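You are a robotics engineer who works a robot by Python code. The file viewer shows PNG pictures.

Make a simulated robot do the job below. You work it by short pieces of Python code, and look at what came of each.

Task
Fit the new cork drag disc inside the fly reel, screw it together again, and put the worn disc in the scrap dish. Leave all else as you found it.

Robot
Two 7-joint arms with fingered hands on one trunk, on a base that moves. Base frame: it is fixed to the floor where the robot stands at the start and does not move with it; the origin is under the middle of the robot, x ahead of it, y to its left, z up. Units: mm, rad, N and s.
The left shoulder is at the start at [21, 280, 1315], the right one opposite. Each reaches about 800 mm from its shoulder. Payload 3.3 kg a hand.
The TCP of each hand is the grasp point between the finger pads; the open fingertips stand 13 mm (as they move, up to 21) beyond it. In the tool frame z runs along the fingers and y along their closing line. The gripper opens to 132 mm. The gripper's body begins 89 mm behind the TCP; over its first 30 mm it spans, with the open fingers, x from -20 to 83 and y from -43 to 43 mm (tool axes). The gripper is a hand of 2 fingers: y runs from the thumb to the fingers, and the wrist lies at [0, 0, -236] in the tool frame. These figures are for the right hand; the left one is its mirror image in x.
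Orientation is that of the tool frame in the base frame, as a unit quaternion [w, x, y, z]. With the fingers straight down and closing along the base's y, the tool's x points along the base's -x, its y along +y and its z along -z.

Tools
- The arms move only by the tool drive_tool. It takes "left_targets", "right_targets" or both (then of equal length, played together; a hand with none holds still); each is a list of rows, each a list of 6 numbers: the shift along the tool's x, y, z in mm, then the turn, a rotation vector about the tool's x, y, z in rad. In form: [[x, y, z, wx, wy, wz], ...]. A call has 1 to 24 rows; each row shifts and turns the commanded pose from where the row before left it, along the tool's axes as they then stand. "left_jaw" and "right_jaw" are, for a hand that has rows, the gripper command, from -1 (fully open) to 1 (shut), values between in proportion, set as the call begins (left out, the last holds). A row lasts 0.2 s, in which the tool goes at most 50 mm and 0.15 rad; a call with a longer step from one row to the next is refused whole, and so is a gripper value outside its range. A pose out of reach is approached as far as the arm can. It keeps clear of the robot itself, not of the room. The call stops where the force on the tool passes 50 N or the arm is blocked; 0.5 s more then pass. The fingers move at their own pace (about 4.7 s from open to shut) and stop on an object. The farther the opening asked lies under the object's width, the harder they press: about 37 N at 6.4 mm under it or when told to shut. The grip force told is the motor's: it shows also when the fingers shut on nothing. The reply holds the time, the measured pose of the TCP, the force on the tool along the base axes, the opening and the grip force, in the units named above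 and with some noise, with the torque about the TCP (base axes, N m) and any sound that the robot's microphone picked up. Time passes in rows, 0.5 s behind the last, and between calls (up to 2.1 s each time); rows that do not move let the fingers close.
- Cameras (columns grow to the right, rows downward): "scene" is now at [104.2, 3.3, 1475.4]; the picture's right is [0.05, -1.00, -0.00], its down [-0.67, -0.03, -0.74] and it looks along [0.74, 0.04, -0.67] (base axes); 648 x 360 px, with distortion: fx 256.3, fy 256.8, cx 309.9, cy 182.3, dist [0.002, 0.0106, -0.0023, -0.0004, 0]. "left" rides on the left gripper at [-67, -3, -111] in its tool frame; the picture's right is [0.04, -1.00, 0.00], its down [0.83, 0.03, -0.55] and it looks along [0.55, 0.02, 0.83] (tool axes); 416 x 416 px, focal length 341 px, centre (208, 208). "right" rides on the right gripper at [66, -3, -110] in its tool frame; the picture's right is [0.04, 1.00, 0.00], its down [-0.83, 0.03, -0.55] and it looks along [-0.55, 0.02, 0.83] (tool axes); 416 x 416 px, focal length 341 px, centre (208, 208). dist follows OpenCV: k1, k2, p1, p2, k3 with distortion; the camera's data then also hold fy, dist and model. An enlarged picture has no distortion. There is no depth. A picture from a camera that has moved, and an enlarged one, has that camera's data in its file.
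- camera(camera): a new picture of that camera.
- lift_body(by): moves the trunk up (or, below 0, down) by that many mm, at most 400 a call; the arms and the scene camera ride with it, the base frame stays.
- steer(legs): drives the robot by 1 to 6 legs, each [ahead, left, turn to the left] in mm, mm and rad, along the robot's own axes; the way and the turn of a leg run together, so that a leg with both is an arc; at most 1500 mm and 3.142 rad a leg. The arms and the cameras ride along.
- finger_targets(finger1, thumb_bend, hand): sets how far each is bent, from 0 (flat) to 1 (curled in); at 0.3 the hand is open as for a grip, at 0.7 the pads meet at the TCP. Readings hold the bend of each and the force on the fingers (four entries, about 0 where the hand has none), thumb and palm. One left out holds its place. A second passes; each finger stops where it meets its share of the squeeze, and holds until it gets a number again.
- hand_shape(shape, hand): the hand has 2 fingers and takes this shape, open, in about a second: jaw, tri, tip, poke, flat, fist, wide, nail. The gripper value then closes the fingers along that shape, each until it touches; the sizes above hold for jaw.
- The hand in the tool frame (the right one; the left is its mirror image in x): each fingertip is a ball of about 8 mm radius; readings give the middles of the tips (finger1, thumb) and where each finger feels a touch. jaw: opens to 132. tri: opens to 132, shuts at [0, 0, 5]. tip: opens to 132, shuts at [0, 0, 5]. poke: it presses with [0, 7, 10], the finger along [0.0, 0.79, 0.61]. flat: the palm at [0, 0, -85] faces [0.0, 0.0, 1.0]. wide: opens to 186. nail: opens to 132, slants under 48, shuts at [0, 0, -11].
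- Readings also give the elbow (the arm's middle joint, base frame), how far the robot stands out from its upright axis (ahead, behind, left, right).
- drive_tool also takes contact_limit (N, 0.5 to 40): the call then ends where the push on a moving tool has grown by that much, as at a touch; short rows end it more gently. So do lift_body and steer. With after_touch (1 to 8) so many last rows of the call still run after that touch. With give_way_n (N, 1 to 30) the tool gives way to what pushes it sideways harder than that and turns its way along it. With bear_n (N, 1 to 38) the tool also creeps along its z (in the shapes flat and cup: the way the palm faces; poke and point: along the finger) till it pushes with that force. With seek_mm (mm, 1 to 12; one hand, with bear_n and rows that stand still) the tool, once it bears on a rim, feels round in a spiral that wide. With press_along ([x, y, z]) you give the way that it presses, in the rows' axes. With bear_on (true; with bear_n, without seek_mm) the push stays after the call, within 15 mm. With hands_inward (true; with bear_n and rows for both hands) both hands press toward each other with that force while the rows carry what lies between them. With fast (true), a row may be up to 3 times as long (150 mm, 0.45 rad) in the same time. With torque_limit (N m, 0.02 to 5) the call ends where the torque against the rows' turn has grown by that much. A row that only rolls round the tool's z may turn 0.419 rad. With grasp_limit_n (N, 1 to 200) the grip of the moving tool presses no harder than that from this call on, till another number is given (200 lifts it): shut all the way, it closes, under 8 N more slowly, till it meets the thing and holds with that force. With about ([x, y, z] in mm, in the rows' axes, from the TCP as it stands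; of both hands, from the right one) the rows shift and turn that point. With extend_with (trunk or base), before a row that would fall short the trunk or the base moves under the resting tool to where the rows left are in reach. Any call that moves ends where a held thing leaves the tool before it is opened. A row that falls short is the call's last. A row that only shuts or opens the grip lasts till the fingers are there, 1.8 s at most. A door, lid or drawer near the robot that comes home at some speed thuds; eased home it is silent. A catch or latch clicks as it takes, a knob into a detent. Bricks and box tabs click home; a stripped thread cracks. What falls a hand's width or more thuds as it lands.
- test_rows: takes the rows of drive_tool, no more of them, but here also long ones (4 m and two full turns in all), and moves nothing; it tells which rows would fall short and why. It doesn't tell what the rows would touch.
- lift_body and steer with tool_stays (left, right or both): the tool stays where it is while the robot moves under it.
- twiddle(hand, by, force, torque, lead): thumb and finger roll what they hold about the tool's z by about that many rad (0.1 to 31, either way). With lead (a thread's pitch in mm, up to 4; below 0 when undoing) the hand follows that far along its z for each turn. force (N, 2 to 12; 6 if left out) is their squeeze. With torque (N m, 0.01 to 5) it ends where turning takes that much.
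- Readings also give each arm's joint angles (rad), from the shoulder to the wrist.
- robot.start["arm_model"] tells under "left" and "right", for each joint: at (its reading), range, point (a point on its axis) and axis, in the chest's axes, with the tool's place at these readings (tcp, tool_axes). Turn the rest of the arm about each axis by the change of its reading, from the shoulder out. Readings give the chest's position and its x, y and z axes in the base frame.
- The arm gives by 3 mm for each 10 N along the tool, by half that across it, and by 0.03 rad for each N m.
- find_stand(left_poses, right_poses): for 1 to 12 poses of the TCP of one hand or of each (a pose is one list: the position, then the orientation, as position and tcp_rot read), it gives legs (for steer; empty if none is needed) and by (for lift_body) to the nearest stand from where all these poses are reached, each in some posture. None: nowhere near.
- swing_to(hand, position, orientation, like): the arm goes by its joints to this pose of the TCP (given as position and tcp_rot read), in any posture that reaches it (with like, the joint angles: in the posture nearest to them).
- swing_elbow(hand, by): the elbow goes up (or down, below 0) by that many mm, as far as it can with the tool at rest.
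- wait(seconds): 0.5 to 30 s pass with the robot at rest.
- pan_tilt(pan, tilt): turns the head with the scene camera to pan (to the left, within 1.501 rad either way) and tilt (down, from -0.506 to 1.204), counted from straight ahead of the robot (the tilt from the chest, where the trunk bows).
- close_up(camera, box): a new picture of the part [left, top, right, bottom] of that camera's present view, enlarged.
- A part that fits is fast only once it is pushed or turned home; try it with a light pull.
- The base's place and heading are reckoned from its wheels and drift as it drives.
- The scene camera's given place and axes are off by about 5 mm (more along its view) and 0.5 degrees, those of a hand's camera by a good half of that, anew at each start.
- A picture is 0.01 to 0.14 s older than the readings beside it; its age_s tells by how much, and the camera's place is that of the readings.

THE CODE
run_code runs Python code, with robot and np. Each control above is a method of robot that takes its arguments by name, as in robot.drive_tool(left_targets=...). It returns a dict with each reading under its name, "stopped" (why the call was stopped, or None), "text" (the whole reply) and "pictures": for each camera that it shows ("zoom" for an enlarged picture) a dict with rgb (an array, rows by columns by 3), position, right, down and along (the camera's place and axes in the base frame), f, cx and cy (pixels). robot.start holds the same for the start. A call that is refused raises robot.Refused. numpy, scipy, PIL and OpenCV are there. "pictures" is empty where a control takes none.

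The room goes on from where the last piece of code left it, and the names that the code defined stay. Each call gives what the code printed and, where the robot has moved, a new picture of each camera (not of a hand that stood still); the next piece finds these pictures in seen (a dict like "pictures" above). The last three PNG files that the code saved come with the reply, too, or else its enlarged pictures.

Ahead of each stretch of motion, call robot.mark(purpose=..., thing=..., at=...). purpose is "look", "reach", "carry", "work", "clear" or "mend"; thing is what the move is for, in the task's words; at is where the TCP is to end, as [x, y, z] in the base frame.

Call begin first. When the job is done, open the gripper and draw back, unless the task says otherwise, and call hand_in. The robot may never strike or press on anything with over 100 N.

Request:
begin()

```text
The code runs in /workdir/runs/start0.
t: 0.0
left_position: [511.3, 195.4, 989.7]
left_tcp_rot: [-0.001, 0.0, 1.0, 0.0]
left_ft_force: [-1.3, 0.0, 0.9]
left_moment: [-0.01, 0.03, -0.03]
left_grip_width: 131.7
left_grasp_force: 0.0
left_shape: jaw
left_bend: [0.3, 0.3]
left_finger forces: [0.0, 0.0, 0.0, 0.1, 0.0, 0.0]
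left_fingertips: [[0.2, 73.8, 4.9], [-0.5, -75.0, 5.6]]
left_joint angles: [0.846, -0.117, -0.162, 1.15, 0.108, -1.995, 1.667]
left_elbow: [256.6, 239.7, 1145.9]
right_position: [341.7, -227.1, 1048.6]
right_tcp_rot: [-0.001, 0.0, 1.0, -0.001]
right_ft_force: [1.1, 0.3, 0.9]
right_moment: [-0.03, 0.04, 0.01]
right_grip_width: 132.0
right_grasp_force: 0.1
right_shape: jaw
right_bend: [0.3, 0.3]
right_finger forces: [0.1, 0.0, 0.1, 0.0, 0.0, 0.1]
right_fingertips: [[0.0, 73.7, 4.8], [-0.2, -74.2, 5.3]]
right_joint angles: [1.957, 0.557, -1.918, 2.075, -1.293, 0.211, 1.492]
right_elbow: [266.5, -413.8, 1403.6]
trunk travel left (down, up): [-596.0, 165.0]
robot x, y, heading: [0.0, -1.2, -0.006]
stands out: [603.0, 280.0, 337.0, 479.0]
chest position: [7.4, -0.5, 1314.3]
chest axes: [[1.0, 0.0, -0.0094], [0.0, 1.0, 0.0006], [0.0094, -0.0006, 1.0]]
head pan, tilt: [0.049, 0.726]
at 0 s; pictures: scene, right, left
```

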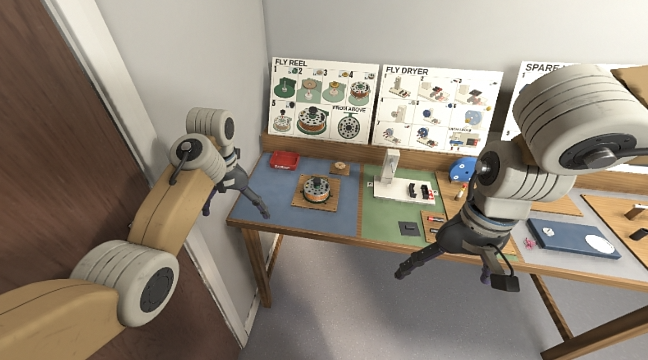

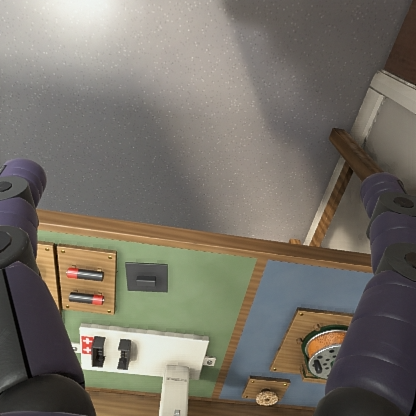

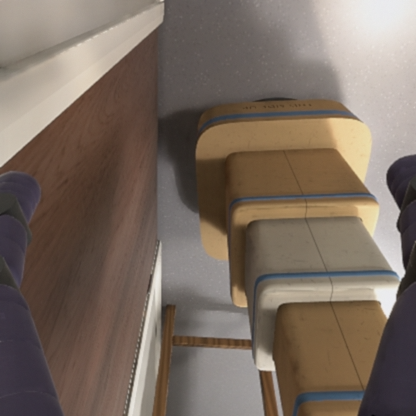

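```python
from PIL import Image
def save(p,name):
    Image.fromarray(np.asarray(p['rgb']).astype(np.uint8)).save(name)
r=robot.close_up(camera='scene',box=[262,52,382,148]); save(r['pictures']['zoom'],'a.png')
print({k:(v if k!='rgb' else v.shape) for k,v in r['pictures']['zoom'].items()})
r=robot.close_up(camera='scene',box=[255,140,375,230]); save(r['pictures']['zoom'],'b.png')
print(robot.start.keys())
print(robot.start['arm_model'])
```

```text
{'position': array([ 104.2,    3.3, 1475.4]), 'right': array([ 4.840e-02, -9.988e-01, -8.000e-04]), 'down': array([-0.6666, -0.0317, -0.7447]), 'along': array([ 0.7438,  0.0366, -0.6674]), 'f': 966.4, 'cx': 278.3, 'cy': 488.0, 'age_s': 0.022, 'rgb': (359, 648, 3)}
dict_keys(['stopped', 'text', 't', 'left_position', 'left_tcp_rot', 'left_ft_force', 'left_moment', 'left_grip_width', 'left_grasp_force', 'left_shape', 'left_bend', 'left_finger forces', 'left_fingertips', 'left_joint angles', 'left_elbow', 'right_position', 'right_tcp_rot', 'right_ft_force', 'right_moment', 'right_grip_width', 'right_grasp_force', 'right_shape', 'right_bend', 'right_finger forces', 'right_fingertips', 'right_joint angles', 'right_elbow', 'trunk travel left (down, up)', 'robot x, y, heading', 'stands out', 'chest position', 'chest axes', 'head pan, tilt', 'pictures', 'arm_model'])
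{'left': {'at': [0.84683, -0.11624, -0.16301, 1.14947, 0.10769, -1.99526, 1.66749], 'range': [[-1.15192, 2.96706], [-0.40143, 2.56563], [-2.56563, 2.56563], [0.03491, 2.51327], [-1.46608, 1.46608], [-2.00713, 2.00713], [-3.00197, 3.00197]], 'point': [[14.6, 215.0, 0.8], [14.6, 281.0, 0.8], [79.8, 270.9, -56.4], [250.1, 242.6, -168.5], [437.5, 203.0, -110.8], [501.3, 196.8, -80.9], [502.0, 196.7, -135.9]], 'axis': [[0.0, -1.0, 0.0006], [0.6592, 0.0005, 0.752], [-0.7469, 0.1163, 0.6547], [-0.193, -0.9801, -0.046], [-0.4214, 0.0404, 0.906], [-0.0966, -0.9953, -0.0005], [-0.0126, 0.0007, 0.9999]], 'slides': [False, False, False, False, False, False, False], 'tcp': [504.3, 196.6, -317.2], 'tool_axes': [[-0.9999, 0.0, -0.0126], [0.0, 1.0, -0.0007], [0.0126, -0.0007, -0.9999]]}, 'right': {'at': [1.95651, 0.55641, -1.91794, 2.0745, -1.29399, 0.21153, 1.49226], 'range': [[-1.15192, 2.96706], [-0.40143, 2.56563], [-2.56563, 2.56563], [0.03491, 2.51327], [-1.46608, 1.46608], [-2.00713, 2.00713], [-3.00197, 3.00197]], 'point': [[14.5, -213.4, 1.1], [14.5, -279.4, 1.1], [83.2, -325.5, 29.3], [259.9, -410.6, 91.6], [314.5, -223.8, 45.1], [330.1, -225.1, -23.9], [330.8, -225.1, -78.9]], 'axis': [[0.0, -1.0, 0.0006], [0.38, -0.0006, -0.925], [0.7855, -0.528, 0.323], [-0.1911, 0.2895, 0.9379], [0.972, -0.0771, 0.2219], [0.0791, 0.9969, -0.0002], [0.0121, -0.0012, -0.9999]], 'slides': [False, False, False, False, False, False, False], 'tcp': [333.0, -225.4, -260.3], 'tool_axes': [[-0.9999, 0.0006, -0.0121], [0.0006, 1.0, -0.0012], [0.0121, -0.0012, -0.9999]]}}
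at 0 s; pictures: a.png, b.png
```

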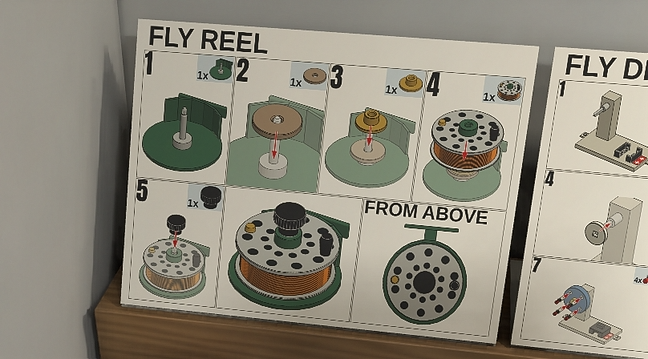

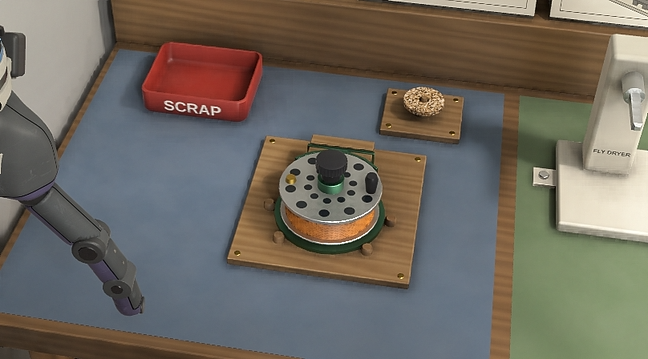

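```python
r=robot.close_up(camera='scene',box=[268,60,328,106]); save(r['pictures']['zoom'],'a.png')
r=robot.close_up(camera='scene',box=[320,62,380,108]); save(r['pictures']['zoom'],'b.png')
r=robot.close_up(camera='scene',box=[266,98,372,144]); save(r['pictures']['zoom'],'c.png')
```

```text
at 0 s; pictures: a.png, b.png, c.png
```

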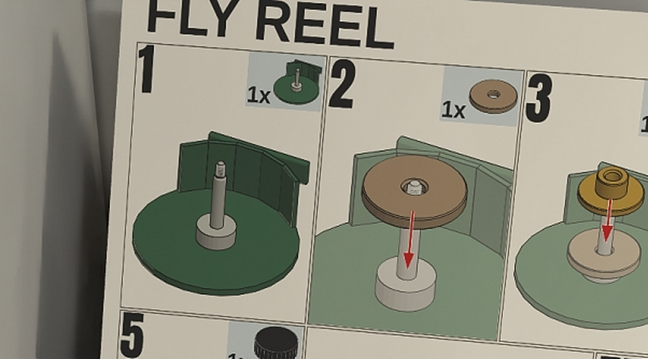

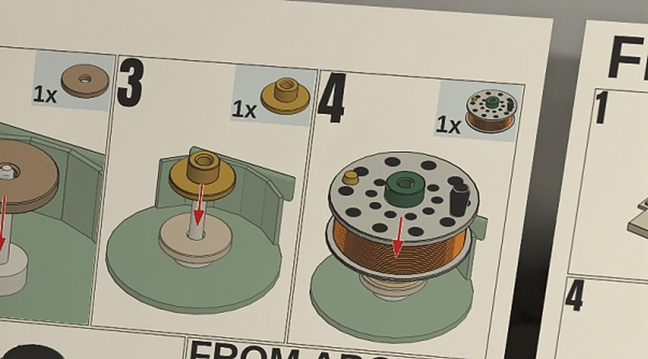

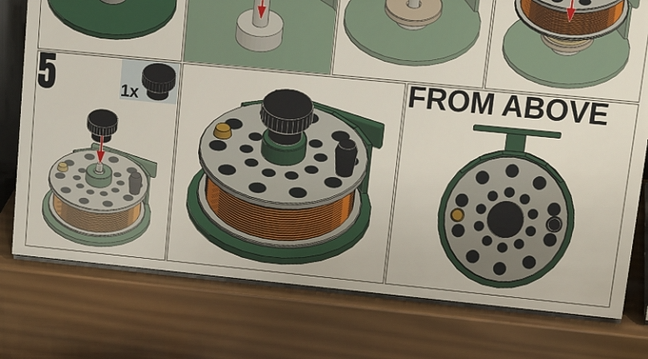

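```python
Z={}
for n,b in dict(a=[290,170,344,212],b=[325,155,355,177],c=[264,146,306,172]).items():
    r=robot.close_up(camera='scene',box=b); Z[n]=r['pictures']['zoom']; save(Z[n],n+'.png')
    print({k:(v if k!='rgb' else v.shape) for k,v in Z[n].items()})
```

```text
{'position': array([ 104.2,    3.3, 1475.4]), 'right': array([ 4.840e-02, -9.988e-01, -8.000e-04]), 'down': array([-0.6666, -0.0317, -0.7447]), 'along': array([ 0.7438,  0.0366, -0.6674]), 'f': 2195.1, 'cx': 263.2, 'cy': 105.2, 'age_s': 0.022, 'rgb': (359, 648, 3)}
{'position': array([ 104.2,    3.3, 1475.4]), 'right': array([ 4.840e-02, -9.988e-01, -8.000e-04]), 'down': array([-0.6666, -0.0317, -0.7447]), 'along': array([ 0.7438,  0.0366, -0.6674]), 'f': 4013.9, 'cx': -147.0, 'cy': 433.6, 'age_s': 0.022, 'rgb': (359, 648, 3)}
{'position': array([ 104.2,    3.3, 1475.4]), 'right': array([ 4.840e-02, -9.988e-01, -8.000e-04]), 'down': array([-0.6666, -0.0317, -0.7447]), 'along': array([ 0.7438,  0.0366, -0.6674]), 'f': 3545.4, 'cx': 668.4, 'cy': 500.9, 'age_s': 0.022, 'rgb': (359, 648, 3)}
at 0 s; pictures: a.png, b.png, c.png
```

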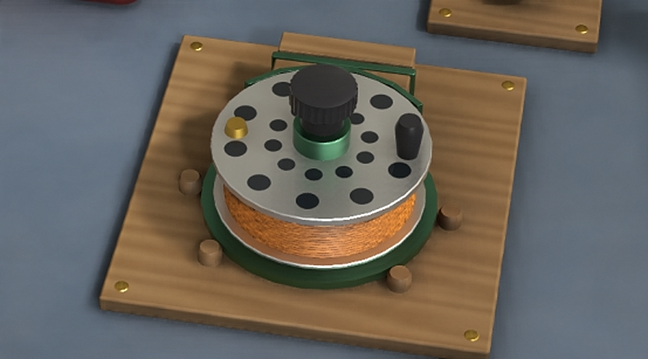

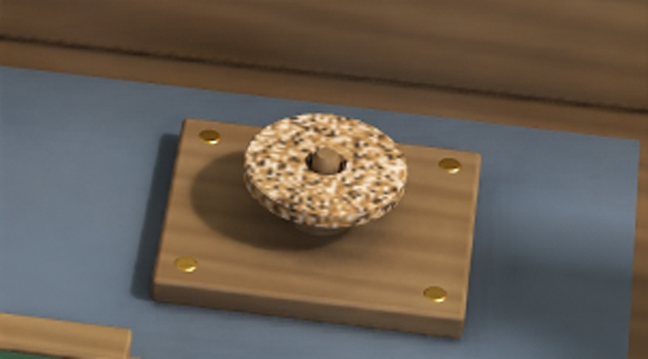

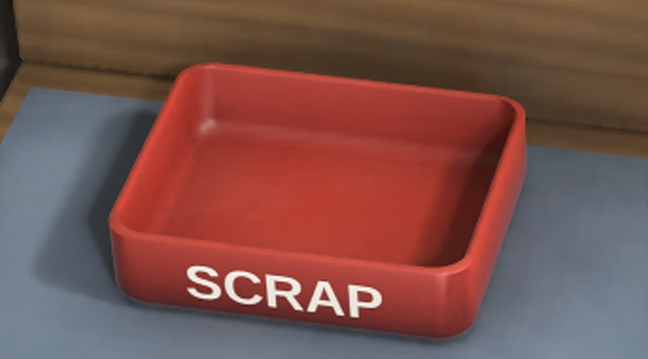

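```python
ZR={}
for n,b in dict(a=[230,290,356,416],b=[110,230,380,416]).items():
    r=robot.close_up(camera='right',box=b); ZR[n]=r['pictures']['zoom']; save(ZR[n],n+'.png')
    print({k:(v if k!='rgb' else v.shape) for k,v in ZR[n].items()})
r=robot.close_up(camera='scene',box=[215,135,455,260]); Z['w']=r['pictures']['zoom']; save(Z['w'],'c.png')
print({k:(v if k!='rgb' else v.shape) for k,v in Z['w'].items()})
print({k:(v if k!='rgb' else v.shape) for k,v in robot.start['pictures']['left'].items()})
```

```text
{'position': array([ 274.8, -228.5, 1158.4]), 'right': array([-4.010e-02,  9.992e-01,  1.000e-04]), 'down': array([0.8337, 0.0335, 0.5513]), 'along': array([ 0.5509,  0.0222, -0.8342]), 'f': 1124.4, 'cx': -72.6, 'cy': -270.7, 'age_s': 0.03, 'rgb': (416, 416, 3)}
{'position': array([ 274.8, -228.5, 1158.4]), 'right': array([-4.010e-02,  9.992e-01,  1.000e-04]), 'down': array([0.8337, 0.0335, 0.5513]), 'along': array([ 0.5509,  0.0222, -0.8342]), 'f': 524.7, 'cx': 151.0, 'cy': 95.5, 'age_s': 0.03, 'rgb': (416, 416, 3)}
{'position': array([ 104.2,    3.3, 1475.4]), 'right': array([ 4.840e-02, -9.988e-01, -8.000e-04]), 'down': array([-0.6666, -0.0317, -0.7447]), 'along': array([ 0.7438,  0.0366, -0.6674]), 'f': 692.3, 'cx': 256.2, 'cy': 138.2, 'age_s': 0.022, 'rgb': (359, 648, 3)}
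{'position': array([ 578.8,  193.3, 1100.8]), 'right': array([-4.150e-02, -9.992e-01,  1.000e-04]), 'down': array([-0.8324,  0.0347,  0.553 ]), 'along': array([-0.5525,  0.0228, -0.8332]), 'f': 340.6, 'cx': 208.0, 'cy': 208.0, 'age_s': 0.03, 'rgb': (416, 416, 3)}
at 0 s; pictures: a.png, b.png, c.png
```

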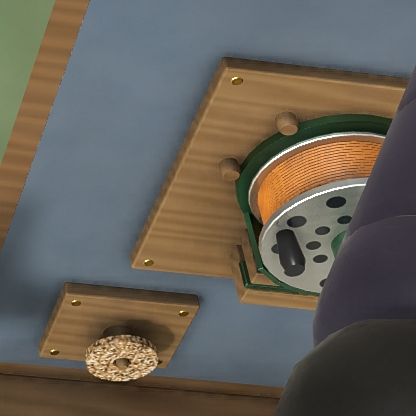

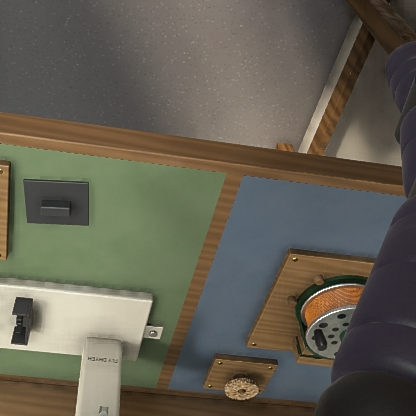

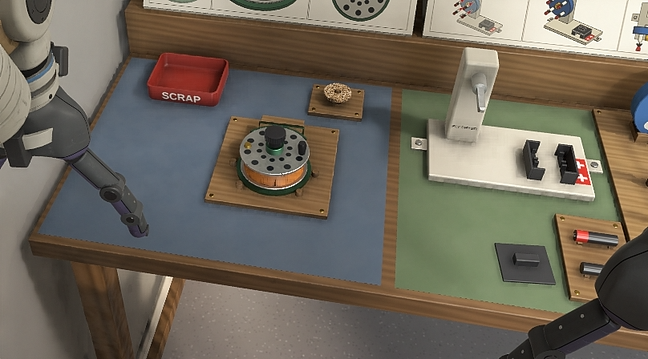

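```python
np.set_printoptions(precision=2,suppress=True,linewidth=160)
def ray(p,u,v):
    d=np.array(p['along'])+np.array(p['right'])*(u-p['cx'])/p['f']+np.array(p['down'])*(v-p['cy'])/p.get('fy',p['f'])
    return np.array(p['position'],float),d/np.linalg.norm(d)
def tri(*rs):
    A=np.zeros((3,3));b=np.zeros(3)
    for o,d in rs:
        M=np.eye(3)-np.outer(d,d);A+=M;b+=M@o
    x=np.linalg.solve(A,b)
    return x,[round(float(np.linalg.norm(np.cross(x-o,d))),2) for o,d in rs]
def onz(p,u,v,z):
    o,d=ray(p,u,v);return o+d*(z-o[2])/d[2]
def proj(p,X):
    q=np.array(X,float)-p['position'];z=q@p['along']
    return np.array([p['cx']+p['f']*(q@p['right'])/z,p['cy']+p.get('fy',p['f'])*(q@p['down'])/z])
for nm,(k,a,b) in dict(nr=('a',(471,336),(236,81)),fr=('a',(508,86),(148,262)),dnr=('b',(434,293),(76,302)),dnl=('b',(186,264),(183,313)),dfr=('b',(449,165),(53,352)),peg=('b',(326,155),(121,366)),handle=('a',(409,120),(294,268)),dow=('a',(400,273),(287,125))).items():
    print(nm,*tri(ray(Z[k],*a),ray(ZR['a'],*b)))
print('mat',*tri(ray(Z['w'],381,285),ray(ZR['b'],243,176)))
print('matg',*tri(ray(Z['w'],396,287),ray(ZR['b'],226,173)))
```

```text
nr [734.61 -53.19 780.19] [1.51, 1.51]
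fr [896.66 -74.24 779.99] [1.46, 1.46]
dnr [ 942.49 -111.63  779.1 ] [1.6, 1.6]
dnl [949.92 -44.84 780.41] [1.67, 1.67]
dfr [1000.03 -119.56  778.86] [1.01, 1.01]
peg [975.59 -82.37 799.64] [1.38, 1.38]
handle [805.05 -24.03 838.1 ] [2.15, 2.15]
dow [763.87 -22.35 785.03] [2.74, 2.74]
mat [ 623.39 -124.16  771.67] [1.55, 1.55]
matg [ 619.56 -141.76  773.12] [2.09, 2.09]
at 0 s; pictures: none, as the robot has not moved
```

```python
for nm,uv in dict(fl=(196,46),fr=(508,86),nl=(121,287),nr=(471,336)).items(): print(nm,onz(Z['a'],*uv,780))
for nm,uv in dict(l=(201,200),r=(439,205),n=(318,289)).items(): print('frame',nm,onz(Z['a'],*uv,783))
for z in (815,820,825,830):
    print(z,[onz(Z['a'],*uv,z) for uv in [(211,145),(432,148),(320,221),(322,66)]])
for z in (840,850,860): print('knob',[onz(Z['a'],*uv,z) for uv in [(323,86),(290,86),(357,88)]])
for nm,uv in dict(tl=(31,236),ml=(42,234),mfl=(131,57),mfr=(391,87),mr=(381,285),tr=(560,322)).items(): print(nm,onz(Z['w'],*uv,771))
for uv in [(190,62),(525,98),(465,275),(108,228)]: print('dish',onz(Z['c'],*uv,797))
for uv in [(118,300),(465,340)]: print('dish',onz(Z['c'],*uv,771))
for uv in [(245,163),(407,168),(326,112),(326,217)]: print('disc',onz(Z['b'],*uv,797))
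```

```text
fl [921.    76.39 780.  ]
fr [898.55 -75.09 780.  ]
nl [758.04  97.43 780.  ]
nr [736.68 -53.85 780.  ]
frame l [810.56  66.18 783.  ]
frame r [812.44 -40.96 783.  ]
frame n [758.1   11.85 783.  ]
815 [array([812.78,  61.28, 815.  ]), array([815.48, -36.23, 815.  ]), array([767.57,  11.79, 815.  ]), array([868.47,  13.81, 815.  ])]
820 [array([807.42,  60.84, 820.  ]), array([810.09, -35.93, 820.  ]), array([762.55,  11.72, 820.  ]), array([862.68,  13.73, 820.  ])]
825 [array([802.06,  60.4 , 825.  ]), array([804.71, -35.63, 825.  ]), array([757.53,  11.66, 825.  ]), array([856.89,  13.65, 825.  ])]
830 [array([796.69,  59.96, 830.  ]), array([799.32, -35.33, 830.  ]), array([752.5 ,  11.59, 830.  ]), array([851.11,  13.57, 830.  ])]
knob [array([826.17,  12.59, 840.  ]), array([825.48,  27.03, 840.  ]), array([825.55,  -2.3 , 840.  ])]
knob [array([814.8 ,  12.45, 850.  ]), array([814.13,  26.66, 850.  ]), array([814.2 ,  -2.21, 850.  ])]
knob [array([803.44,  12.3 , 860.  ]), array([802.78,  26.28, 860.  ]), array([802.84,  -2.12, 860.  ])]
tl [682.32 328.92 771.  ]
ml [686.39 315.39 771.  ]
mfl [1092.01  271.68  771.  ]
mfr [1027.16 -175.58  771.  ]
mr [ 625.74 -124.85  771.  ]
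tr [ 582.82 -330.49  771.  ]
dish [1071.24  210.08  797.  ]
dish [1056.01   97.13  797.  ]
dish [961.63 108.27 797.  ]
dish [980.03 222.31 797.  ]
dish [976.49 221.3  771.  ]
dish [961.72 109.3  771.  ]
disc [976.24 -61.33 797.  ]
disc [ 976.12 -105.51  797.  ]
disc [1000.34  -84.38  797.  ]
disc [953.65 -82.55 797.  ]
at 0 s; pictures: none, as the robot has not moved
```

```python
L0=robot.start['pictures']['left']; S0=robot.start['pictures']['scene']
def ony(p,u,v,y):
    o,d=ray(p,u,v);return o+d*(y-o[1])/d[1]
for uv in [(285,151),(303,196),(308,220),(326,272),(330,305),(358,392),(281,100),(281,113)]: print(uv,ony(L0,*uv,-1))
for uv in [(158,60),(158,150),(158,235),(171,308),(262,300)]: print('floor',uv,onz(L0,*uv,0))
for uv in [(264,307),(250,335),(243,350),(567,352)]: print('floorS',uv,onz(S0,*uv,0))
r=robot.close_up(camera='left',box=[130,60,416,416]); save(r['pictures']['zoom'],'a.png')
from scipy.spatial.transform import Rotation as Rot
def Rdown(yaw):
    return Rot.from_euler('z',yaw).as_matrix()@np.diag([-1.,1,-1])
def quat(R):
    q=Rot.from_matrix(R).as_quat();return [float(q[3]),float(q[0]),float(q[1]),float(q[2])]
def pose(p,R): return [float(a) for a in p]+quat(R)
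TH=-0.135
Lp=[pose(p,Rdown(TH+np.pi)) for p in [(811,12,790),(811,12,920),(976,-83,795),(976,-83,880),(1010,160,800),(1010,160,880),(780,190,800)]]
Rp=[pose(p,Rdown(TH)) for p in [(811,12,840),(811,12,920)]]
for kw in [dict(left_poses=Lp),dict(left_poses=Lp,right_poses=Rp)]:
    print(robot.find_stand(**kw)['text'])
```

```text
(285, 151) [185.75  -1.   239.77]
(303, 196) [174.7   -1.   456.46]
(308, 220) [150.29  -1.   513.82]
(326, 272) [135.26  -1.   653.6 ]
(330, 305) [ 98.21  -1.   697.13]
(358, 392) [ 81.25  -1.   840.23]
(281, 100) [293.2   -1.   132.44]
(281, 113) [260.61  -1.   146.46]
floor (158, 60) [389.4  351.63   0.  ]
floor (158, 150) [ 98.47 387.46   0.  ]
floor (158, 235) [-275.19  433.48    0.  ]
floor (171, 308) [-721.42  425.54    0.  ]
floor (262, 300) [-683.15   -9.93    0.  ]
floorS (264, 307) [694.2  290.21   0.  ]
floorS (250, 335) [550.94 337.16   0.  ]
floorS (243, 350) [482.61 357.1    0.  ]
floorS (567, 352) [  551.59 -1250.78     0.  ]
legs: [[450.0, -75.0, 0.0], [0.0, 0.0, -0.524]]
by: -100.0
legs: None
by: None
at 0 s; pictures: scene, a.png
```

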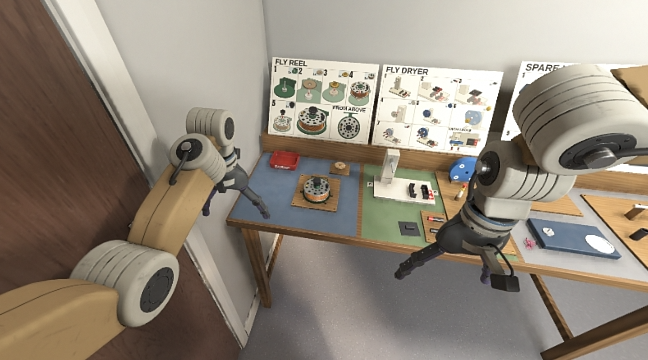

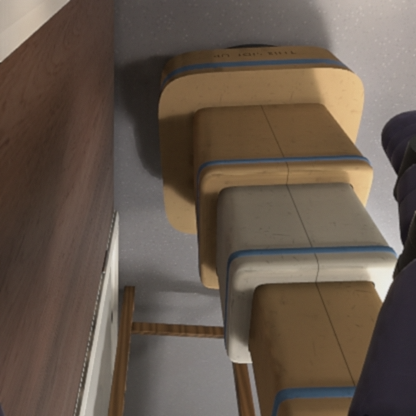

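```python
from scipy.optimize import least_squares
AM=robot.start['arm_model']['left']
q0=np.array(AM['at']);PT=np.array(AM['point']);AX=np.array(AM['axis']);RG=np.array(AM['range'])
def fk(q):
    R=np.eye(3);t=np.zeros(3);pts=[]
    for i in range(7):
        pts.append(R@PT[i]+t)
        Ri=Rot.from_rotvec(AX[i]/np.linalg.norm(AX[i])*(q[i]-q0[i])).as_matrix()
        t=t+R@(PT[i]-Ri@PT[i]);R=R@Ri
    return R@np.array(AM['tcp'])+t,R@np.array(AM['tool_axes']).T,np.array(pts)
def ik(p,R,qs):
    def f(q):
        pp,RR,_=fk(q)
        return np.r_[pp-p,300*Rot.from_matrix(RR@R.T).as_rotvec(),1.0*(q-qs)]
    s=least_squares(f,np.clip(qs,RG[:,0]+1e-3,RG[:,1]-1e-3),bounds=(RG[:,0],RG[:,1]))
    return s.x,np.linalg.norm(s.fun[:6])
def evalstand(x,y,h,dz,yaw):
    Rb=Rot.from_euler('z',h).as_matrix();c=np.array([x,y,1314+dz])+Rb@[7.4,0,0]
    q=q0.copy()
    print('stand',x,y,h,dz,'table gap',round((np.array([636,0])-[x,y])@[np.cos(TH),np.sin(TH)]))
    for p in [(811,12,930),(811,12,795),(820,185,900),(820,185,800),(690,0,785),(1005,160,850),(1005,160,785),(976,-83,795)]:
        q,e=ik(Rb.T@(np.array(p)-c),Rb.T@Rdown(yaw),q)
        el=Rb@fk(q)[2][3]+c
        print(p,q,round(e,1),el,'wall',round((np.array([682,332])-el[:2])@[-np.sin(TH),np.cos(TH)]))
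evalstand(440,-200,-0.135,-100,-0.135)
evalstand(440,-150,-0.35,-100,-0.135)
evalstand(440,-150,-0.5,-60,-0.135)
for uv in [(131,53),(600,106)]: print('ledge foot',onz(Z['w'],*uv,771))
r=robot.close_up(camera='scene',box=[240,100,400,180]); Z['l']=r['pictures']['zoom']; save(Z['l'],'a.png')
```

```text
stand 440 -200 -0.135 -100 table gap 167
(811, 12, 930) [ 0.06 -0.   -0.07  2.2   0.   -2.01  1.64] 113.8 [545.49  66.29 925.98] wall 282
(811, 12, 795) [ 0.11 -0.01 -0.07  1.92  0.   -2.01  1.64] 11.4 [559.2   63.37 928.6 ] wall 283
(820, 185, 900) [ 0.15  0.08  0.46  2.02  0.   -2.01  1.11] 88.1 [573.93 100.94 932.95] wall 244
(820, 185, 800) [ 0.16  0.08  0.46  1.84 -0.   -2.01  1.11] 11.2 [577.66 102.19 934.08] wall 242
(690, 0, 785) [-0.28  0.06 -0.23  2.3  -0.   -2.01  1.81] 4.9 [450.08  94.47 927.06] wall 267
(1005, 160, 850) [ 0.86  0.23  0.22  0.9  -0.11 -1.8   1.35] 0.0 [ 740.41  117.03 1053.89] wall 205
(1005, 160, 785) [ 0.86  0.24  0.2   0.66 -0.09 -1.56  1.35] 0.0 [ 740.06  118.82 1053.83] wall 203
(976, -83, 795) [ 0.81 -0.14 -0.15  0.84  0.11 -1.66  1.67] 0.0 [ 719.06   -0.27 1036.74] wall 324
stand 440 -150 -0.35 -100 table gap 174
(811, 12, 930) [ 0.71  0.88 -1.6   2.51  1.47 -2.01  1.92] 105.6 [ 754.74  254.61 1058.13] wall 67
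(811, 12, 795) [-0.06  0.   -0.01  2.1   0.01 -2.01  1.79] 15.9 [567.57 103.53 922.42] wall 242
(820, 185, 900) [-0.11 -0.07  0.63  2.35  0.   -2.01  1.15] 93.8 [548.24 104.38 922.35] wall 244
(820, 185, 800) [-0.05 -0.03  0.64  2.1   0.   -2.01  1.15] 19.6 [569.95 110.34 922.52] wall 235
(690, 0, 785) [-0.43 -0.13 -0.07  2.4  -0.35 -2.    2.12] 0.0 [456.66 101.23 940.01] wall 259
(1005, 160, 850) [ 0.58  0.27  0.4   1.37 -0.02 -2.01  1.33] 0.9 [751.73 128.97 997.59] wall 192
(1005, 160, 785) [ 0.52  0.25  0.41  1.23 -0.02 -1.8   1.33] 0.0 [738.86 128.09 986.62] wall 194
(976, -83, 795) [ 0.62 -0.04 -0.11  1.19  0.13 -1.81  1.76] 0.0 [732.72  27.73 994.48] wall 295
stand 440 -150 -0.5 -60 table gap 174
(811, 12, 930) [ 0.41  0.97 -1.35  2.51  1.47 -2.01  1.9 ] 72.6 [ 773.08  244.5  1086.18] wall 74
(811, 12, 795) [-0.07  0.5  -0.53  2.09  1.14 -2.01  1.45] 0.0 [662.53 194.37 991.78] wall 139
(820, 185, 900) [-0.65  0.87 -0.07  2.51  1.47 -2.01  1.16] 59.5 [ 619.07  323.83 1086.16] wall 17
(820, 185, 800) [-0.33  0.25  0.4   2.06  0.92 -2.01  0.75] 0.0 [576.98 188.17 981.14] wall 157
(690, 0, 785) [-0.5   0.37 -0.46  2.36  0.39 -1.76  2.13] 0.0 [ 542.26  220.73 1000.27] wall 129
(1005, 160, 850) [ 0.36  0.33  0.52  1.48  0.23 -1.97  1.12] 0.0 [ 749.63  124.01 1009.95] wall 197
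(1005, 160, 785) [ 0.34  0.28  0.56  1.31  0.22 -1.75  1.1 ] 0.0 [ 740.64  113.37 1003.07] wall 209
(976, -83, 795) [ 0.44  0.06 -0.05  1.32  0.37 -1.78  1.59] 0.0 [ 734.74   27.71 1005.  ] wall 294
ledge foot [1104.11  273.91  771.  ]
ledge foot [ 992.92 -506.16  771.  ]
at 0 s; pictures: a.png
```

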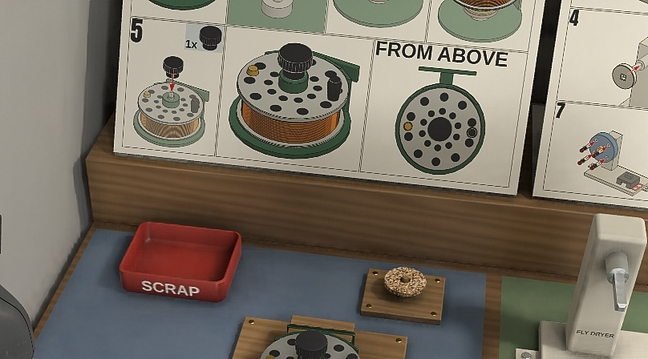

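```python
def swivel(q):
    _,_,P=fk(q);s=P[1];w=P[5];e=P[3]
    a=(w-s)/np.linalg.norm(w-s);dn=np.array([0,0,-1.]);dn=dn-a*(dn@a);dn/=np.linalg.norm(dn)
    out=np.cross(a,dn);v=e-s
    return np.arctan2(v@out,v@dn)
def iks(p,R,qs,sw):
    def f(q):
        pp,RR,_=fk(q)
        return np.r_[pp-p,300*Rot.from_matrix(RR@R.T).as_rotvec(),3*(swivel(q)-sw)]
    lo=RG[:,0]+.05;hi=RG[:,1]-.05
    s=least_squares(f,np.clip(qs,lo+1e-3,hi-1e-3),bounds=(lo,hi),max_nfev=60)
    return s.x,np.linalg.norm(s.fun[:6])
def evalstand(x,y,h,dz,yaw,pts=[(811,12,910),(811,12,795),(820,175,880),(820,175,800),(700,-135,800),(690,0,785),(1000,155,850),(1000,155,790),(976,-83,795)]):
    Rb=Rot.from_euler('z',h).as_matrix();c=np.array([x,y,1314+dz])+Rb@[7.4,0,0]
    print('stand',x,y,h,dz,'table gap',round((np.array([636,0])-[x,y])@[np.cos(TH),np.sin(TH)]))
    for p in pts:
        q,e=iks(Rb.T@(np.array(p)-c),Rb.T@Rdown(yaw),np.array([.4,.5,-.5,1.6,.7,-1.7,1.4]),0.2)
        el=Rb@fk(q)[2][3]+c
        print(p,q,round(e,1),'sw',round(swivel(q),2),el.round(),'wall',round((np.array([682,332])-el[:2])@[-np.sin(TH),np.cos(TH)]))
evalstand(410,-210,-0.45,0,-0.135)
evalstand(390,-200,-0.6,0,-0.135)
evalstand(425,-210,-0.3,-20,-0.135)
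```

```text
stand 410 -210 -0.45 0 table gap 196
(811, 12, 910) [-0.14 -0.05  0.36  2.18  0.   -1.96  1.52] 36.5 sw 0.0 [ 539.   35. 1023.] wall 314
(811, 12, 795) [-0.11  0.14  0.01  1.79  0.89 -1.75  1.01] 0.0 sw 0.2 [ 567.   70. 1025.] wall 275
(820, 175, 880) [ 0.02  0.04  0.93  1.94  0.   -1.96  0.95] 12.3 sw 0.0 [ 588.   53. 1025.] wall 289
(820, 175, 800) [-0.04  0.22  0.51  1.58  1.19 -1.79  0.19] 0.0 sw 0.2 [ 599.   95. 1033.] wall 246
(700, -135, 800) [-0.12  0.24 -0.7   1.95  0.66 -1.74  1.96] 0.0 sw 0.2 [ 563.   84. 1027.] wall 261
(690, 0, 785) [-0.51  0.08 -0.12  2.09  0.74 -1.58  1.3 ] 0.0 sw 0.2 [ 456.  102. 1047.] wall 259
(1000, 155, 850) [ 0.52  0.48  0.69  0.89 -0.69 -1.59  1.75] 0.0 sw 0.2 [ 748.  106. 1110.] wall 215
(1000, 155, 790) [ 0.54  0.48  0.56  0.65 -0.26 -1.35  1.43] 0.0 sw 0.2 [ 751.  101. 1111.] wall 220
(976, -83, 795) [ 0.55  0.16  0.16  0.9  -0.48 -1.46  2.14] 0.0 sw 0.2 [ 732.    4. 1086.] wall 319
stand 390 -200 -0.6 0 table gap 217
(811, 12, 910) [-0.18 -0.11  0.56  2.24  0.   -1.96  1.47] 35.7 sw 0.0 [ 536.   21. 1024.] wall 328
(811, 12, 795) [-0.19  0.08  0.23  1.85  0.8  -1.74  1.03] 0.0 sw 0.2 [ 561.   59. 1025.] wall 287
(820, 175, 880) [ 0.    0.02  1.15  1.96  0.   -1.96  0.88] 12.9 sw 0.0 [ 596.   38. 1024.] wall 303
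(820, 175, 800) [-0.1   0.17  0.75  1.62  1.1  -1.78  0.2 ] 0.0 sw 0.2 [ 600.   79. 1030.] wall 261
(700, -135, 800) [-0.23  0.24 -0.54  2.01  0.61 -1.72  2.01] 0.0 sw 0.2 [ 564.   88. 1030.] wall 258
(690, 0, 785) [-0.57 -0.05  0.06  2.12  0.76 -1.55  1.2 ] 0.0 sw 0.2 [ 450.   82. 1054.] wall 278
(1000, 155, 850) [ 0.41  0.55  0.93  0.93 -0.83 -1.62  1.83] 0.0 sw 0.2 [ 754.   99. 1105.] wall 221
(1000, 155, 790) [ 0.38  0.53  0.79  0.76 -0.34 -1.4   1.45] 0.0 sw 0.2 [ 750.   93. 1099.] wall 228
(976, -83, 795) [ 0.46  0.24  0.36  1.   -0.63 -1.5   2.24] 0.0 sw 0.2 [ 733.   -0. 1075.] wall 322
stand 425 -210 -0.3 -20 table gap 181
(811, 12, 910) [-0.07 -0.01  0.16  2.14  0.   -1.96  1.58] 51.4 sw 0.0 [ 539.   51. 1002.] wall 298
(811, 12, 795) [-0.01  0.16 -0.16  1.79  0.73 -1.81  1.18] 0.0 sw 0.2 [ 566.   86. 1007.] wall 260
(820, 175, 880) [ 0.06  0.05  0.7   1.93  0.   -1.96  1.04] 26.2 sw 0.0 [ 576.   72. 1007.] wall 272
(820, 175, 800) [ 0.    0.21  0.35  1.66  0.87 -1.83  0.53] 0.0 sw 0.2 [ 578.  111. 1012.] wall 233
(700, -135, 800) [-0.01  0.2  -0.81  1.93  0.57 -1.82  2.  ] 0.0 sw 0.2 [ 557.   83. 1005.] wall 264
(690, 0, 785) [-0.42  0.18 -0.26  2.12  0.51 -1.69  1.55] 0.0 sw 0.2 [ 456.  123. 1020.] wall 238
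(1000, 155, 850) [ 0.68  0.4   0.48  0.83 -0.62 -1.61  1.75] 0.0 sw 0.2 [ 743.  116. 1106.] wall 205
(1000, 155, 790) [ 0.7   0.39  0.35  0.57 -0.23 -1.36  1.44] 0.0 sw 0.2 [ 748.  111. 1110.] wall 211
(976, -83, 795) [ 0.69  0.06  0.    0.77 -0.39 -1.45  2.08] 0.0 sw 0.2 [ 732.    7. 1089.] wall 315
at 0 s; pictures: none, as the robot has not moved
```

```python
def vert(p,base,u,v):
    return tri(ray(p,u,v),(np.array(base,float),np.array([0,0,1.])))
b=onz(Z['w'],446,137,787);print('tower',b,vert(Z['w'],b,467,64))
b=onz(Z['w'],480,141,787);print('tower',b,vert(Z['w'],b,498,67))
b=onz(Z['l'],93,222,771);t=vert(Z['l'],b,87,160);print('ledge',b,t)
print('poster',onz(Z['l'],114,155,t[0][2]),onz(Z['l'],516,194,t[0][2]))
evalstand(400,-195,-0.5,25,-0.135)
evalstand(405,-190,-0.42,20,-0.135)
```

```text
tower [ 887.54 -241.73  787.  ] (array([ 886.93, -243.66,  921.48]), [2.03, 2.03])
tower [ 880.96 -290.68  787.  ] (array([ 881.7 , -288.68,  920.67]), [2.13, 2.13])
ledge [1104.33  276.56  771.  ] (array([1104.79,  274.86,  854.89]), [1.77, 1.77])
poster [1117.28  244.59  854.89] [1058.66 -200.99  854.89]
stand 400 -195 -0.5 25 table gap 208
(811, 12, 910) [-0.12 -0.04  0.38  2.12  0.   -1.96  1.55] 18.0 sw 0.0 [ 546.   42. 1047.] wall 305
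(811, 12, 795) [ 0.    0.09 -0.01  1.58  1.42 -1.67  0.53] 0.0 sw 0.09 [ 593.   51. 1050.] wall 291
(820, 175, 880) [-0.11  0.14  0.72  1.89  0.5  -1.94  0.75] 0.0 sw 0.2 [ 576.   98. 1054.] wall 246
(820, 175, 800) [-0.    0.06  0.75  1.58  0.76 -1.64  0.42] 0.0 sw 0.03 [ 590.   64. 1050.] wall 278
(700, -135, 800) [-0.02  0.18 -0.83  1.76  1.26 -1.69  1.52] 0.0 sw 0.2 [ 581.   64. 1049.] wall 279
(690, 0, 785) [-0.46 -0.04 -0.06  1.97  0.92 -1.48  1.06] 0.0 sw 0.03 [ 457.   77. 1066.] wall 283
(1000, 155, 850) [ 0.47  0.48  0.68  0.86 -0.52 -1.52  1.64] 0.0 sw 0.2 [ 744.  108. 1128.] wall 213
(1000, 155, 790) [ 0.57  0.51  0.56  0.48 -0.16 -1.22  1.34] 0.0 sw 0.2 [ 764.  103. 1145.] wall 216
(976, -83, 795) [ 0.57  0.18  0.14  0.77 -0.32 -1.35  2.03] 0.0 sw 0.2 [ 737.    4. 1114.] wall 318
stand 405 -190 -0.42 20 table gap 203
(811, 12, 910) [-0.07 -0.02  0.25  2.07  0.   -1.96  1.6 ] 21.8 sw 0.0 [ 548.   56. 1042.] wall 291
(811, 12, 795) [ 0.07  0.11 -0.15  1.53  1.42 -1.69  0.58] 0.0 sw 0.09 [ 595.   62. 1048.] wall 279
(820, 175, 880) [-0.06  0.17  0.59  1.88  0.46 -1.96  0.84] 0.0 sw 0.19 [ 572.  113. 1049.] wall 232
(820, 175, 800) [ 0.03  0.1   0.56  1.55  0.91 -1.66  0.39] 0.0 sw 0.04 [ 588.   85. 1047.] wall 258
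(700, -135, 800) [ 0.05  0.15 -0.91  1.7   1.25 -1.72  1.52] 0.0 sw 0.2 [ 580.   63. 1045.] wall 280
(690, 0, 785) [-0.3   0.13 -0.38  1.89  1.42 -1.57  0.84] 0.0 sw 0.16 [ 496.  105. 1049.] wall 250
(1000, 155, 850) [ 0.57  0.44  0.54  0.8  -0.45 -1.5   1.63] 0.0 sw 0.2 [ 742.  117. 1132.] wall 205
(1000, 155, 790) [ 0.76  0.47  0.42  0.25 -0.04 -1.12  1.26] 0.0 sw 0.2 [ 775.  109. 1168.] wall 209
(976, -83, 795) [ 0.69  0.11  0.04  0.61 -0.23 -1.3   1.97] 0.0 sw 0.2 [ 742.    4. 1130.] wall 317
at 0 s; pictures: none, as the robot has not moved
```

```python
robot.mark(purpose='reach',thing='fly reel',at=[941,-269,1020])
r=robot.lift_body(by=30);print(r['stopped'],r['left_position'])
r=robot.steer(legs=[[445,-84,-0.5]]);print(r['stopped'],r['robot x, y, heading'])
r=robot.pan_tilt(pan=0.93,tilt=1.02);print(r['text'])
```

```text
None [511.8, 195.4, 1019.3]
None [412.2, -192.7, -0.505]
t: 7.1
left_position: [956.3, -273.2, 1019.0]
left_tcp_rot: [0.0, 0.252, 0.968, 0.001]
left_ft_force: [-0.4, -0.1, 0.3]
left_moment: [-0.01, -0.03, -0.03]
left_grip_width: 131.7
left_grasp_force: 0.0
left_shape: jaw
left_bend: [0.3, 0.3]
left_finger forces: [0.0, 0.0, 0.1, 0.0, 0.0, 0.0]
left_fingertips: [[0.2, 73.8, 4.9], [-0.5, -75.0, 5.6]]
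left_joint angles: [0.869, -0.089, -0.297, 1.114, 0.41, -2.002, 1.454]
left_elbow: [759.4, -105.9, 1178.2]
right_position: [601.6, -559.0, 1077.6]
right_tcp_rot: [0.0, 0.252, 0.968, 0.0]
right_ft_force: [-0.8, -0.9, 0.2]
right_moment: [-0.06, 0.06, 0.01]
right_grip_width: 132.0
right_grasp_force: 0.1
right_shape: jaw
right_bend: [0.3, 0.3]
right_finger forces: [0.0, 0.0, 0.1, 0.0, 0.1, 0.1]
right_fingertips: [[0.0, 73.7, 4.8], [-0.2, -74.2, 5.3]]
right_joint angles: [1.82, 0.583, -1.728, 2.054, -1.457, 0.171, 1.466]
right_elbow: [449.0, -694.1, 1403.8]
trunk travel left (down, up): [-626.0, 135.0]
robot x, y, heading: [412.1, -192.6, -0.503]
stands out: [603.0, 299.0, 336.0, 480.0]
chest position: [417.3, -199.1, 1344.6]
chest axes: [[0.8733, -0.4871, -0.0073], [0.4871, 0.8734, 0.0006], [0.0061, -0.0041, 1.0]]
head pan, tilt: [0.93, 1.021]
at 7 s; pictures: scene, right, left
```

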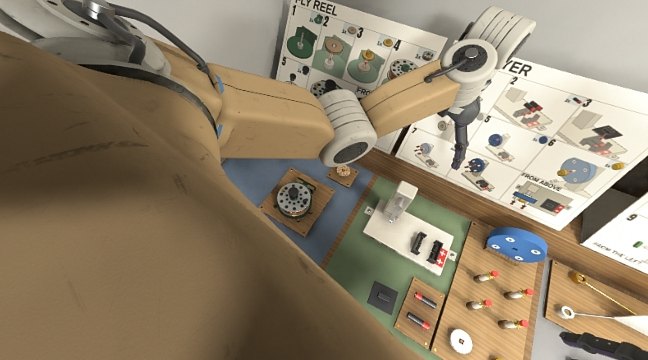

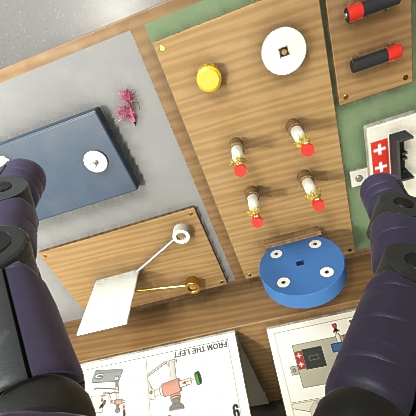

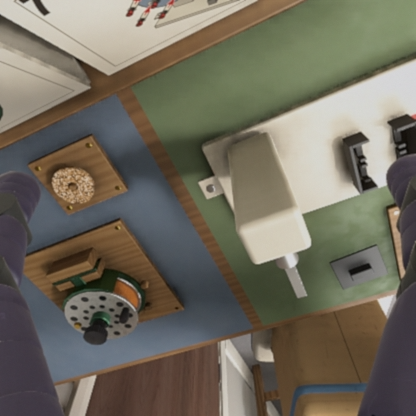

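```python
last=r
def zoom(cam,box,name):
    r=robot.close_up(camera=cam,box=[float(b) for b in box]);p=r['pictures']['zoom'];save(p,name);return p
def zoom2(cam,box,name,k=2):
    r=robot.close_up(camera=cam,box=[float(b) for b in box]);p=dict(r['pictures']['zoom'])
    im=Image.fromarray(np.asarray(p['rgb']).astype(np.uint8));im=im.resize((im.width*k,im.height*k),Image.BICUBIC)
    p['rgb']=np.asarray(im);p['f']*=k;p['cx']=(p['cx'])*k;p['cy']=(p['cy'])*k
    if 'fy' in p:p['fy']*=k
    im.save(name);return p
S1=zoom2('scene',[255,165,340,238],'a.png')
L1=zoom2('left',[30,210,190,370],'b.png')
L1d=zoom2('left',[22,120,132,230],'c.png')
for p in (S1,L1,L1d): print({k:(v if k!='rgb' else v.shape) for k,v in p.items()})
```

```text
{'position': array([ 492.4, -174.8, 1482.4]), 'right': array([ 0.41, -0.91, -0.  ]), 'down': array([-0.78, -0.35, -0.52]), 'along': array([ 0.47,  0.22, -0.85]), 'f': 2522.8, 'cx': 769.6, 'cy': 170.0, 'age_s': 0.025, 'rgb': (718, 1296, 3)}
{'position': array([1013.3, -308.7, 1132. ]), 'right': array([-0.52, -0.85, -0.  ]), 'down': array([-0.71,  0.43,  0.55]), 'along': array([-0.47,  0.29, -0.83]), 'f': 1771.0, 'cx': 925.6, 'cy': -10.4, 'age_s': 0.033, 'rgb': (832, 832, 3)}
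{'position': array([1013.3, -308.7, 1132. ]), 'right': array([-0.52, -0.85, -0.  ]), 'down': array([-0.71,  0.43,  0.55]), 'along': array([-0.47,  0.29, -0.83]), 'f': 2576.0, 'cx': 1406.8, 'cy': 665.6, 'age_s': 0.033, 'rgb': (832, 832, 3)}
at 7 s; pictures: a.png, b.png, c.png
```

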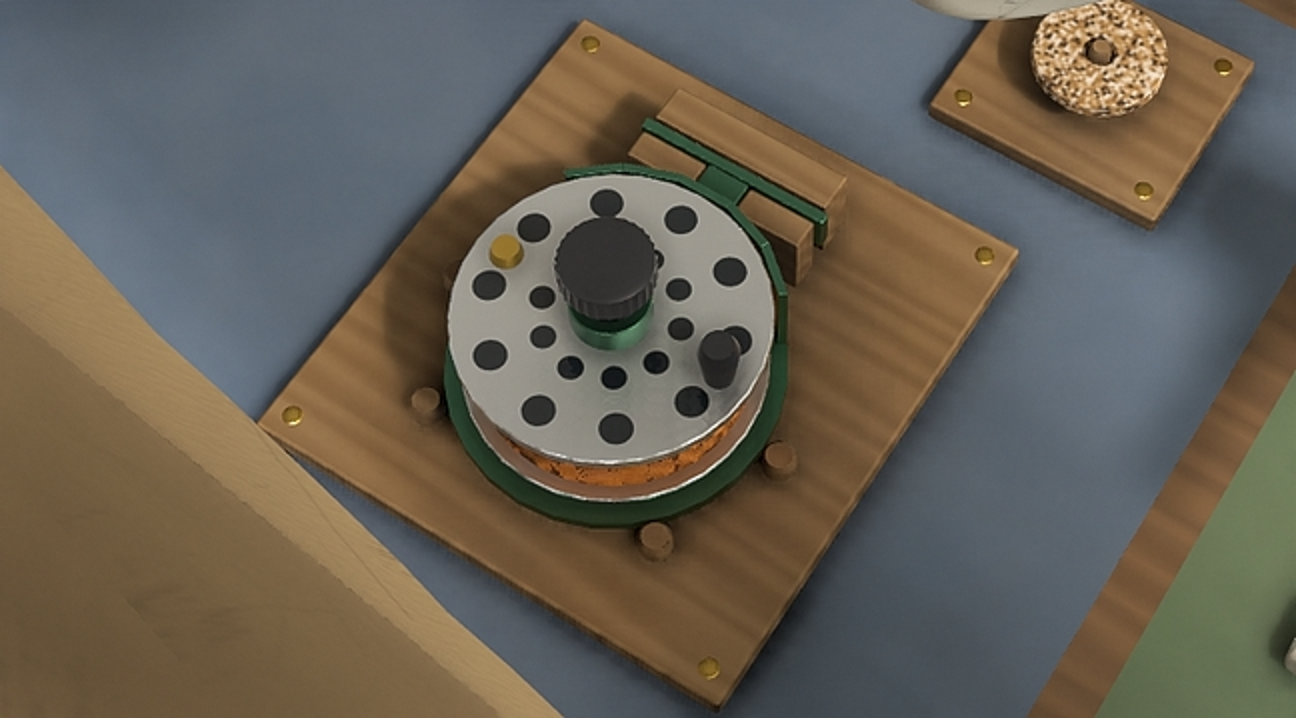

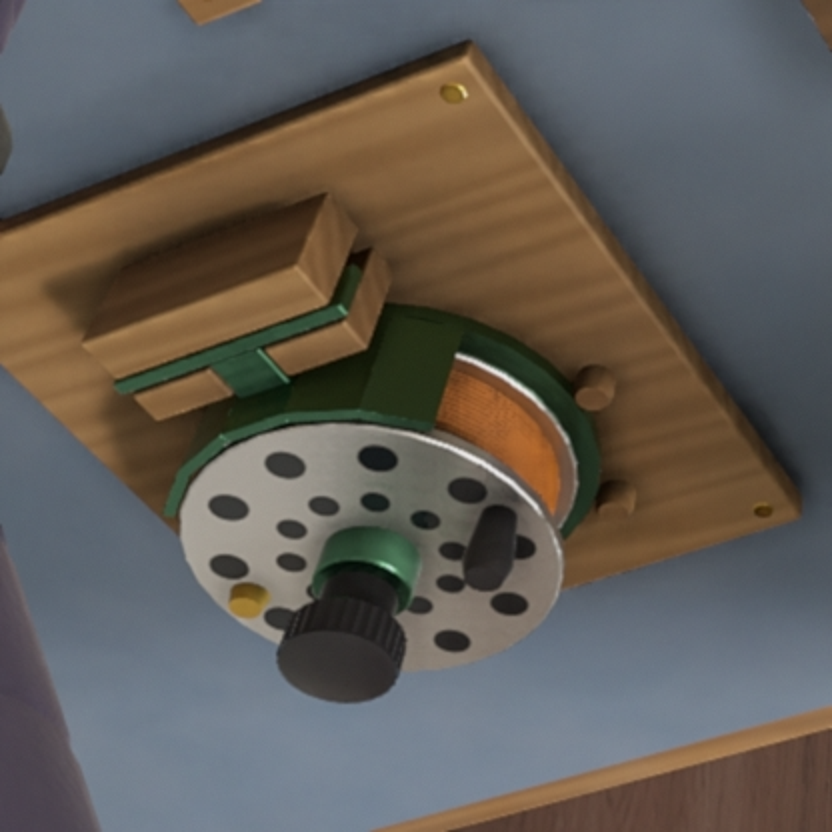

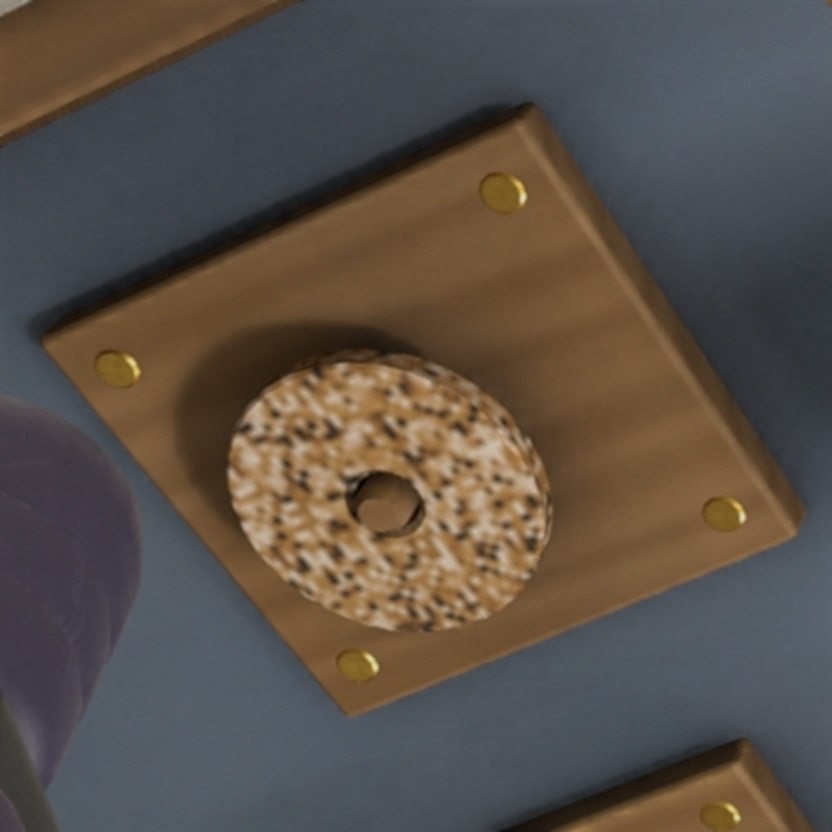

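```python
for nm,(a,b) in dict(knob=((606,259),(339,665)),handle=((719,347),(487,572)),cw=((505,247),(245,604)),fr=((984,256),(453,93)),nr=((709,667),(763,510)),h1=((730,271),(377,458)),h2=((680,219),(285,464)),h3=((606,202),(228,507)),h4=((616,428),(509,603)),h5=((538,410),(452,640)),blk=((847,179),(297,263))).items():
    print(nm,*tri(ray(S1,*a),ray(L1,*b)))
for nm,(a,b) in dict(peg=((1101,46),(380,512)),fr=((1223,66),(503,192)),nr=((1144,190),(724,514)),nl=((963,97),(357,664))).items():
    print(nm,*tri(ray(S1,*a),ray(L1d,*b)))
```

```text
knob [779.93   2.44 877.01] [6.0, 6.0]
handle [775.07 -33.96 862.24] [6.06, 6.06]
cw [785.14  39.37 848.82] [5.95, 5.95]
fr [862.82 -81.56 806.52] [5.62, 5.62]
nr [708.35 -61.37 808.09] [6.56, 6.56]
h1 [806.43 -22.21 845.58] [5.69, 5.69]
h2 [816.11  -1.64 845.34] [5.81, 5.81]
h3 [812.15  20.49 845.73] [5.86, 5.86]
h4 [748.12 -14.61 845.78] [6.1, 6.1]
h5 [744.05   7.63 845.8 ] [6.19, 6.19]
blk [855.99 -37.67 832.63] [5.45, 5.45]
peg [937.05 -89.41 826.04] [5.16, 5.16]
fr [ 960.14 -125.22  805.38] [5.14, 5.14]
nr [ 905.35 -118.25  806.39] [5.45, 5.45]
nl [914.1  -53.4  806.27] [5.24, 5.24]
at 7 s; pictures: none, as the robot has not moved
```

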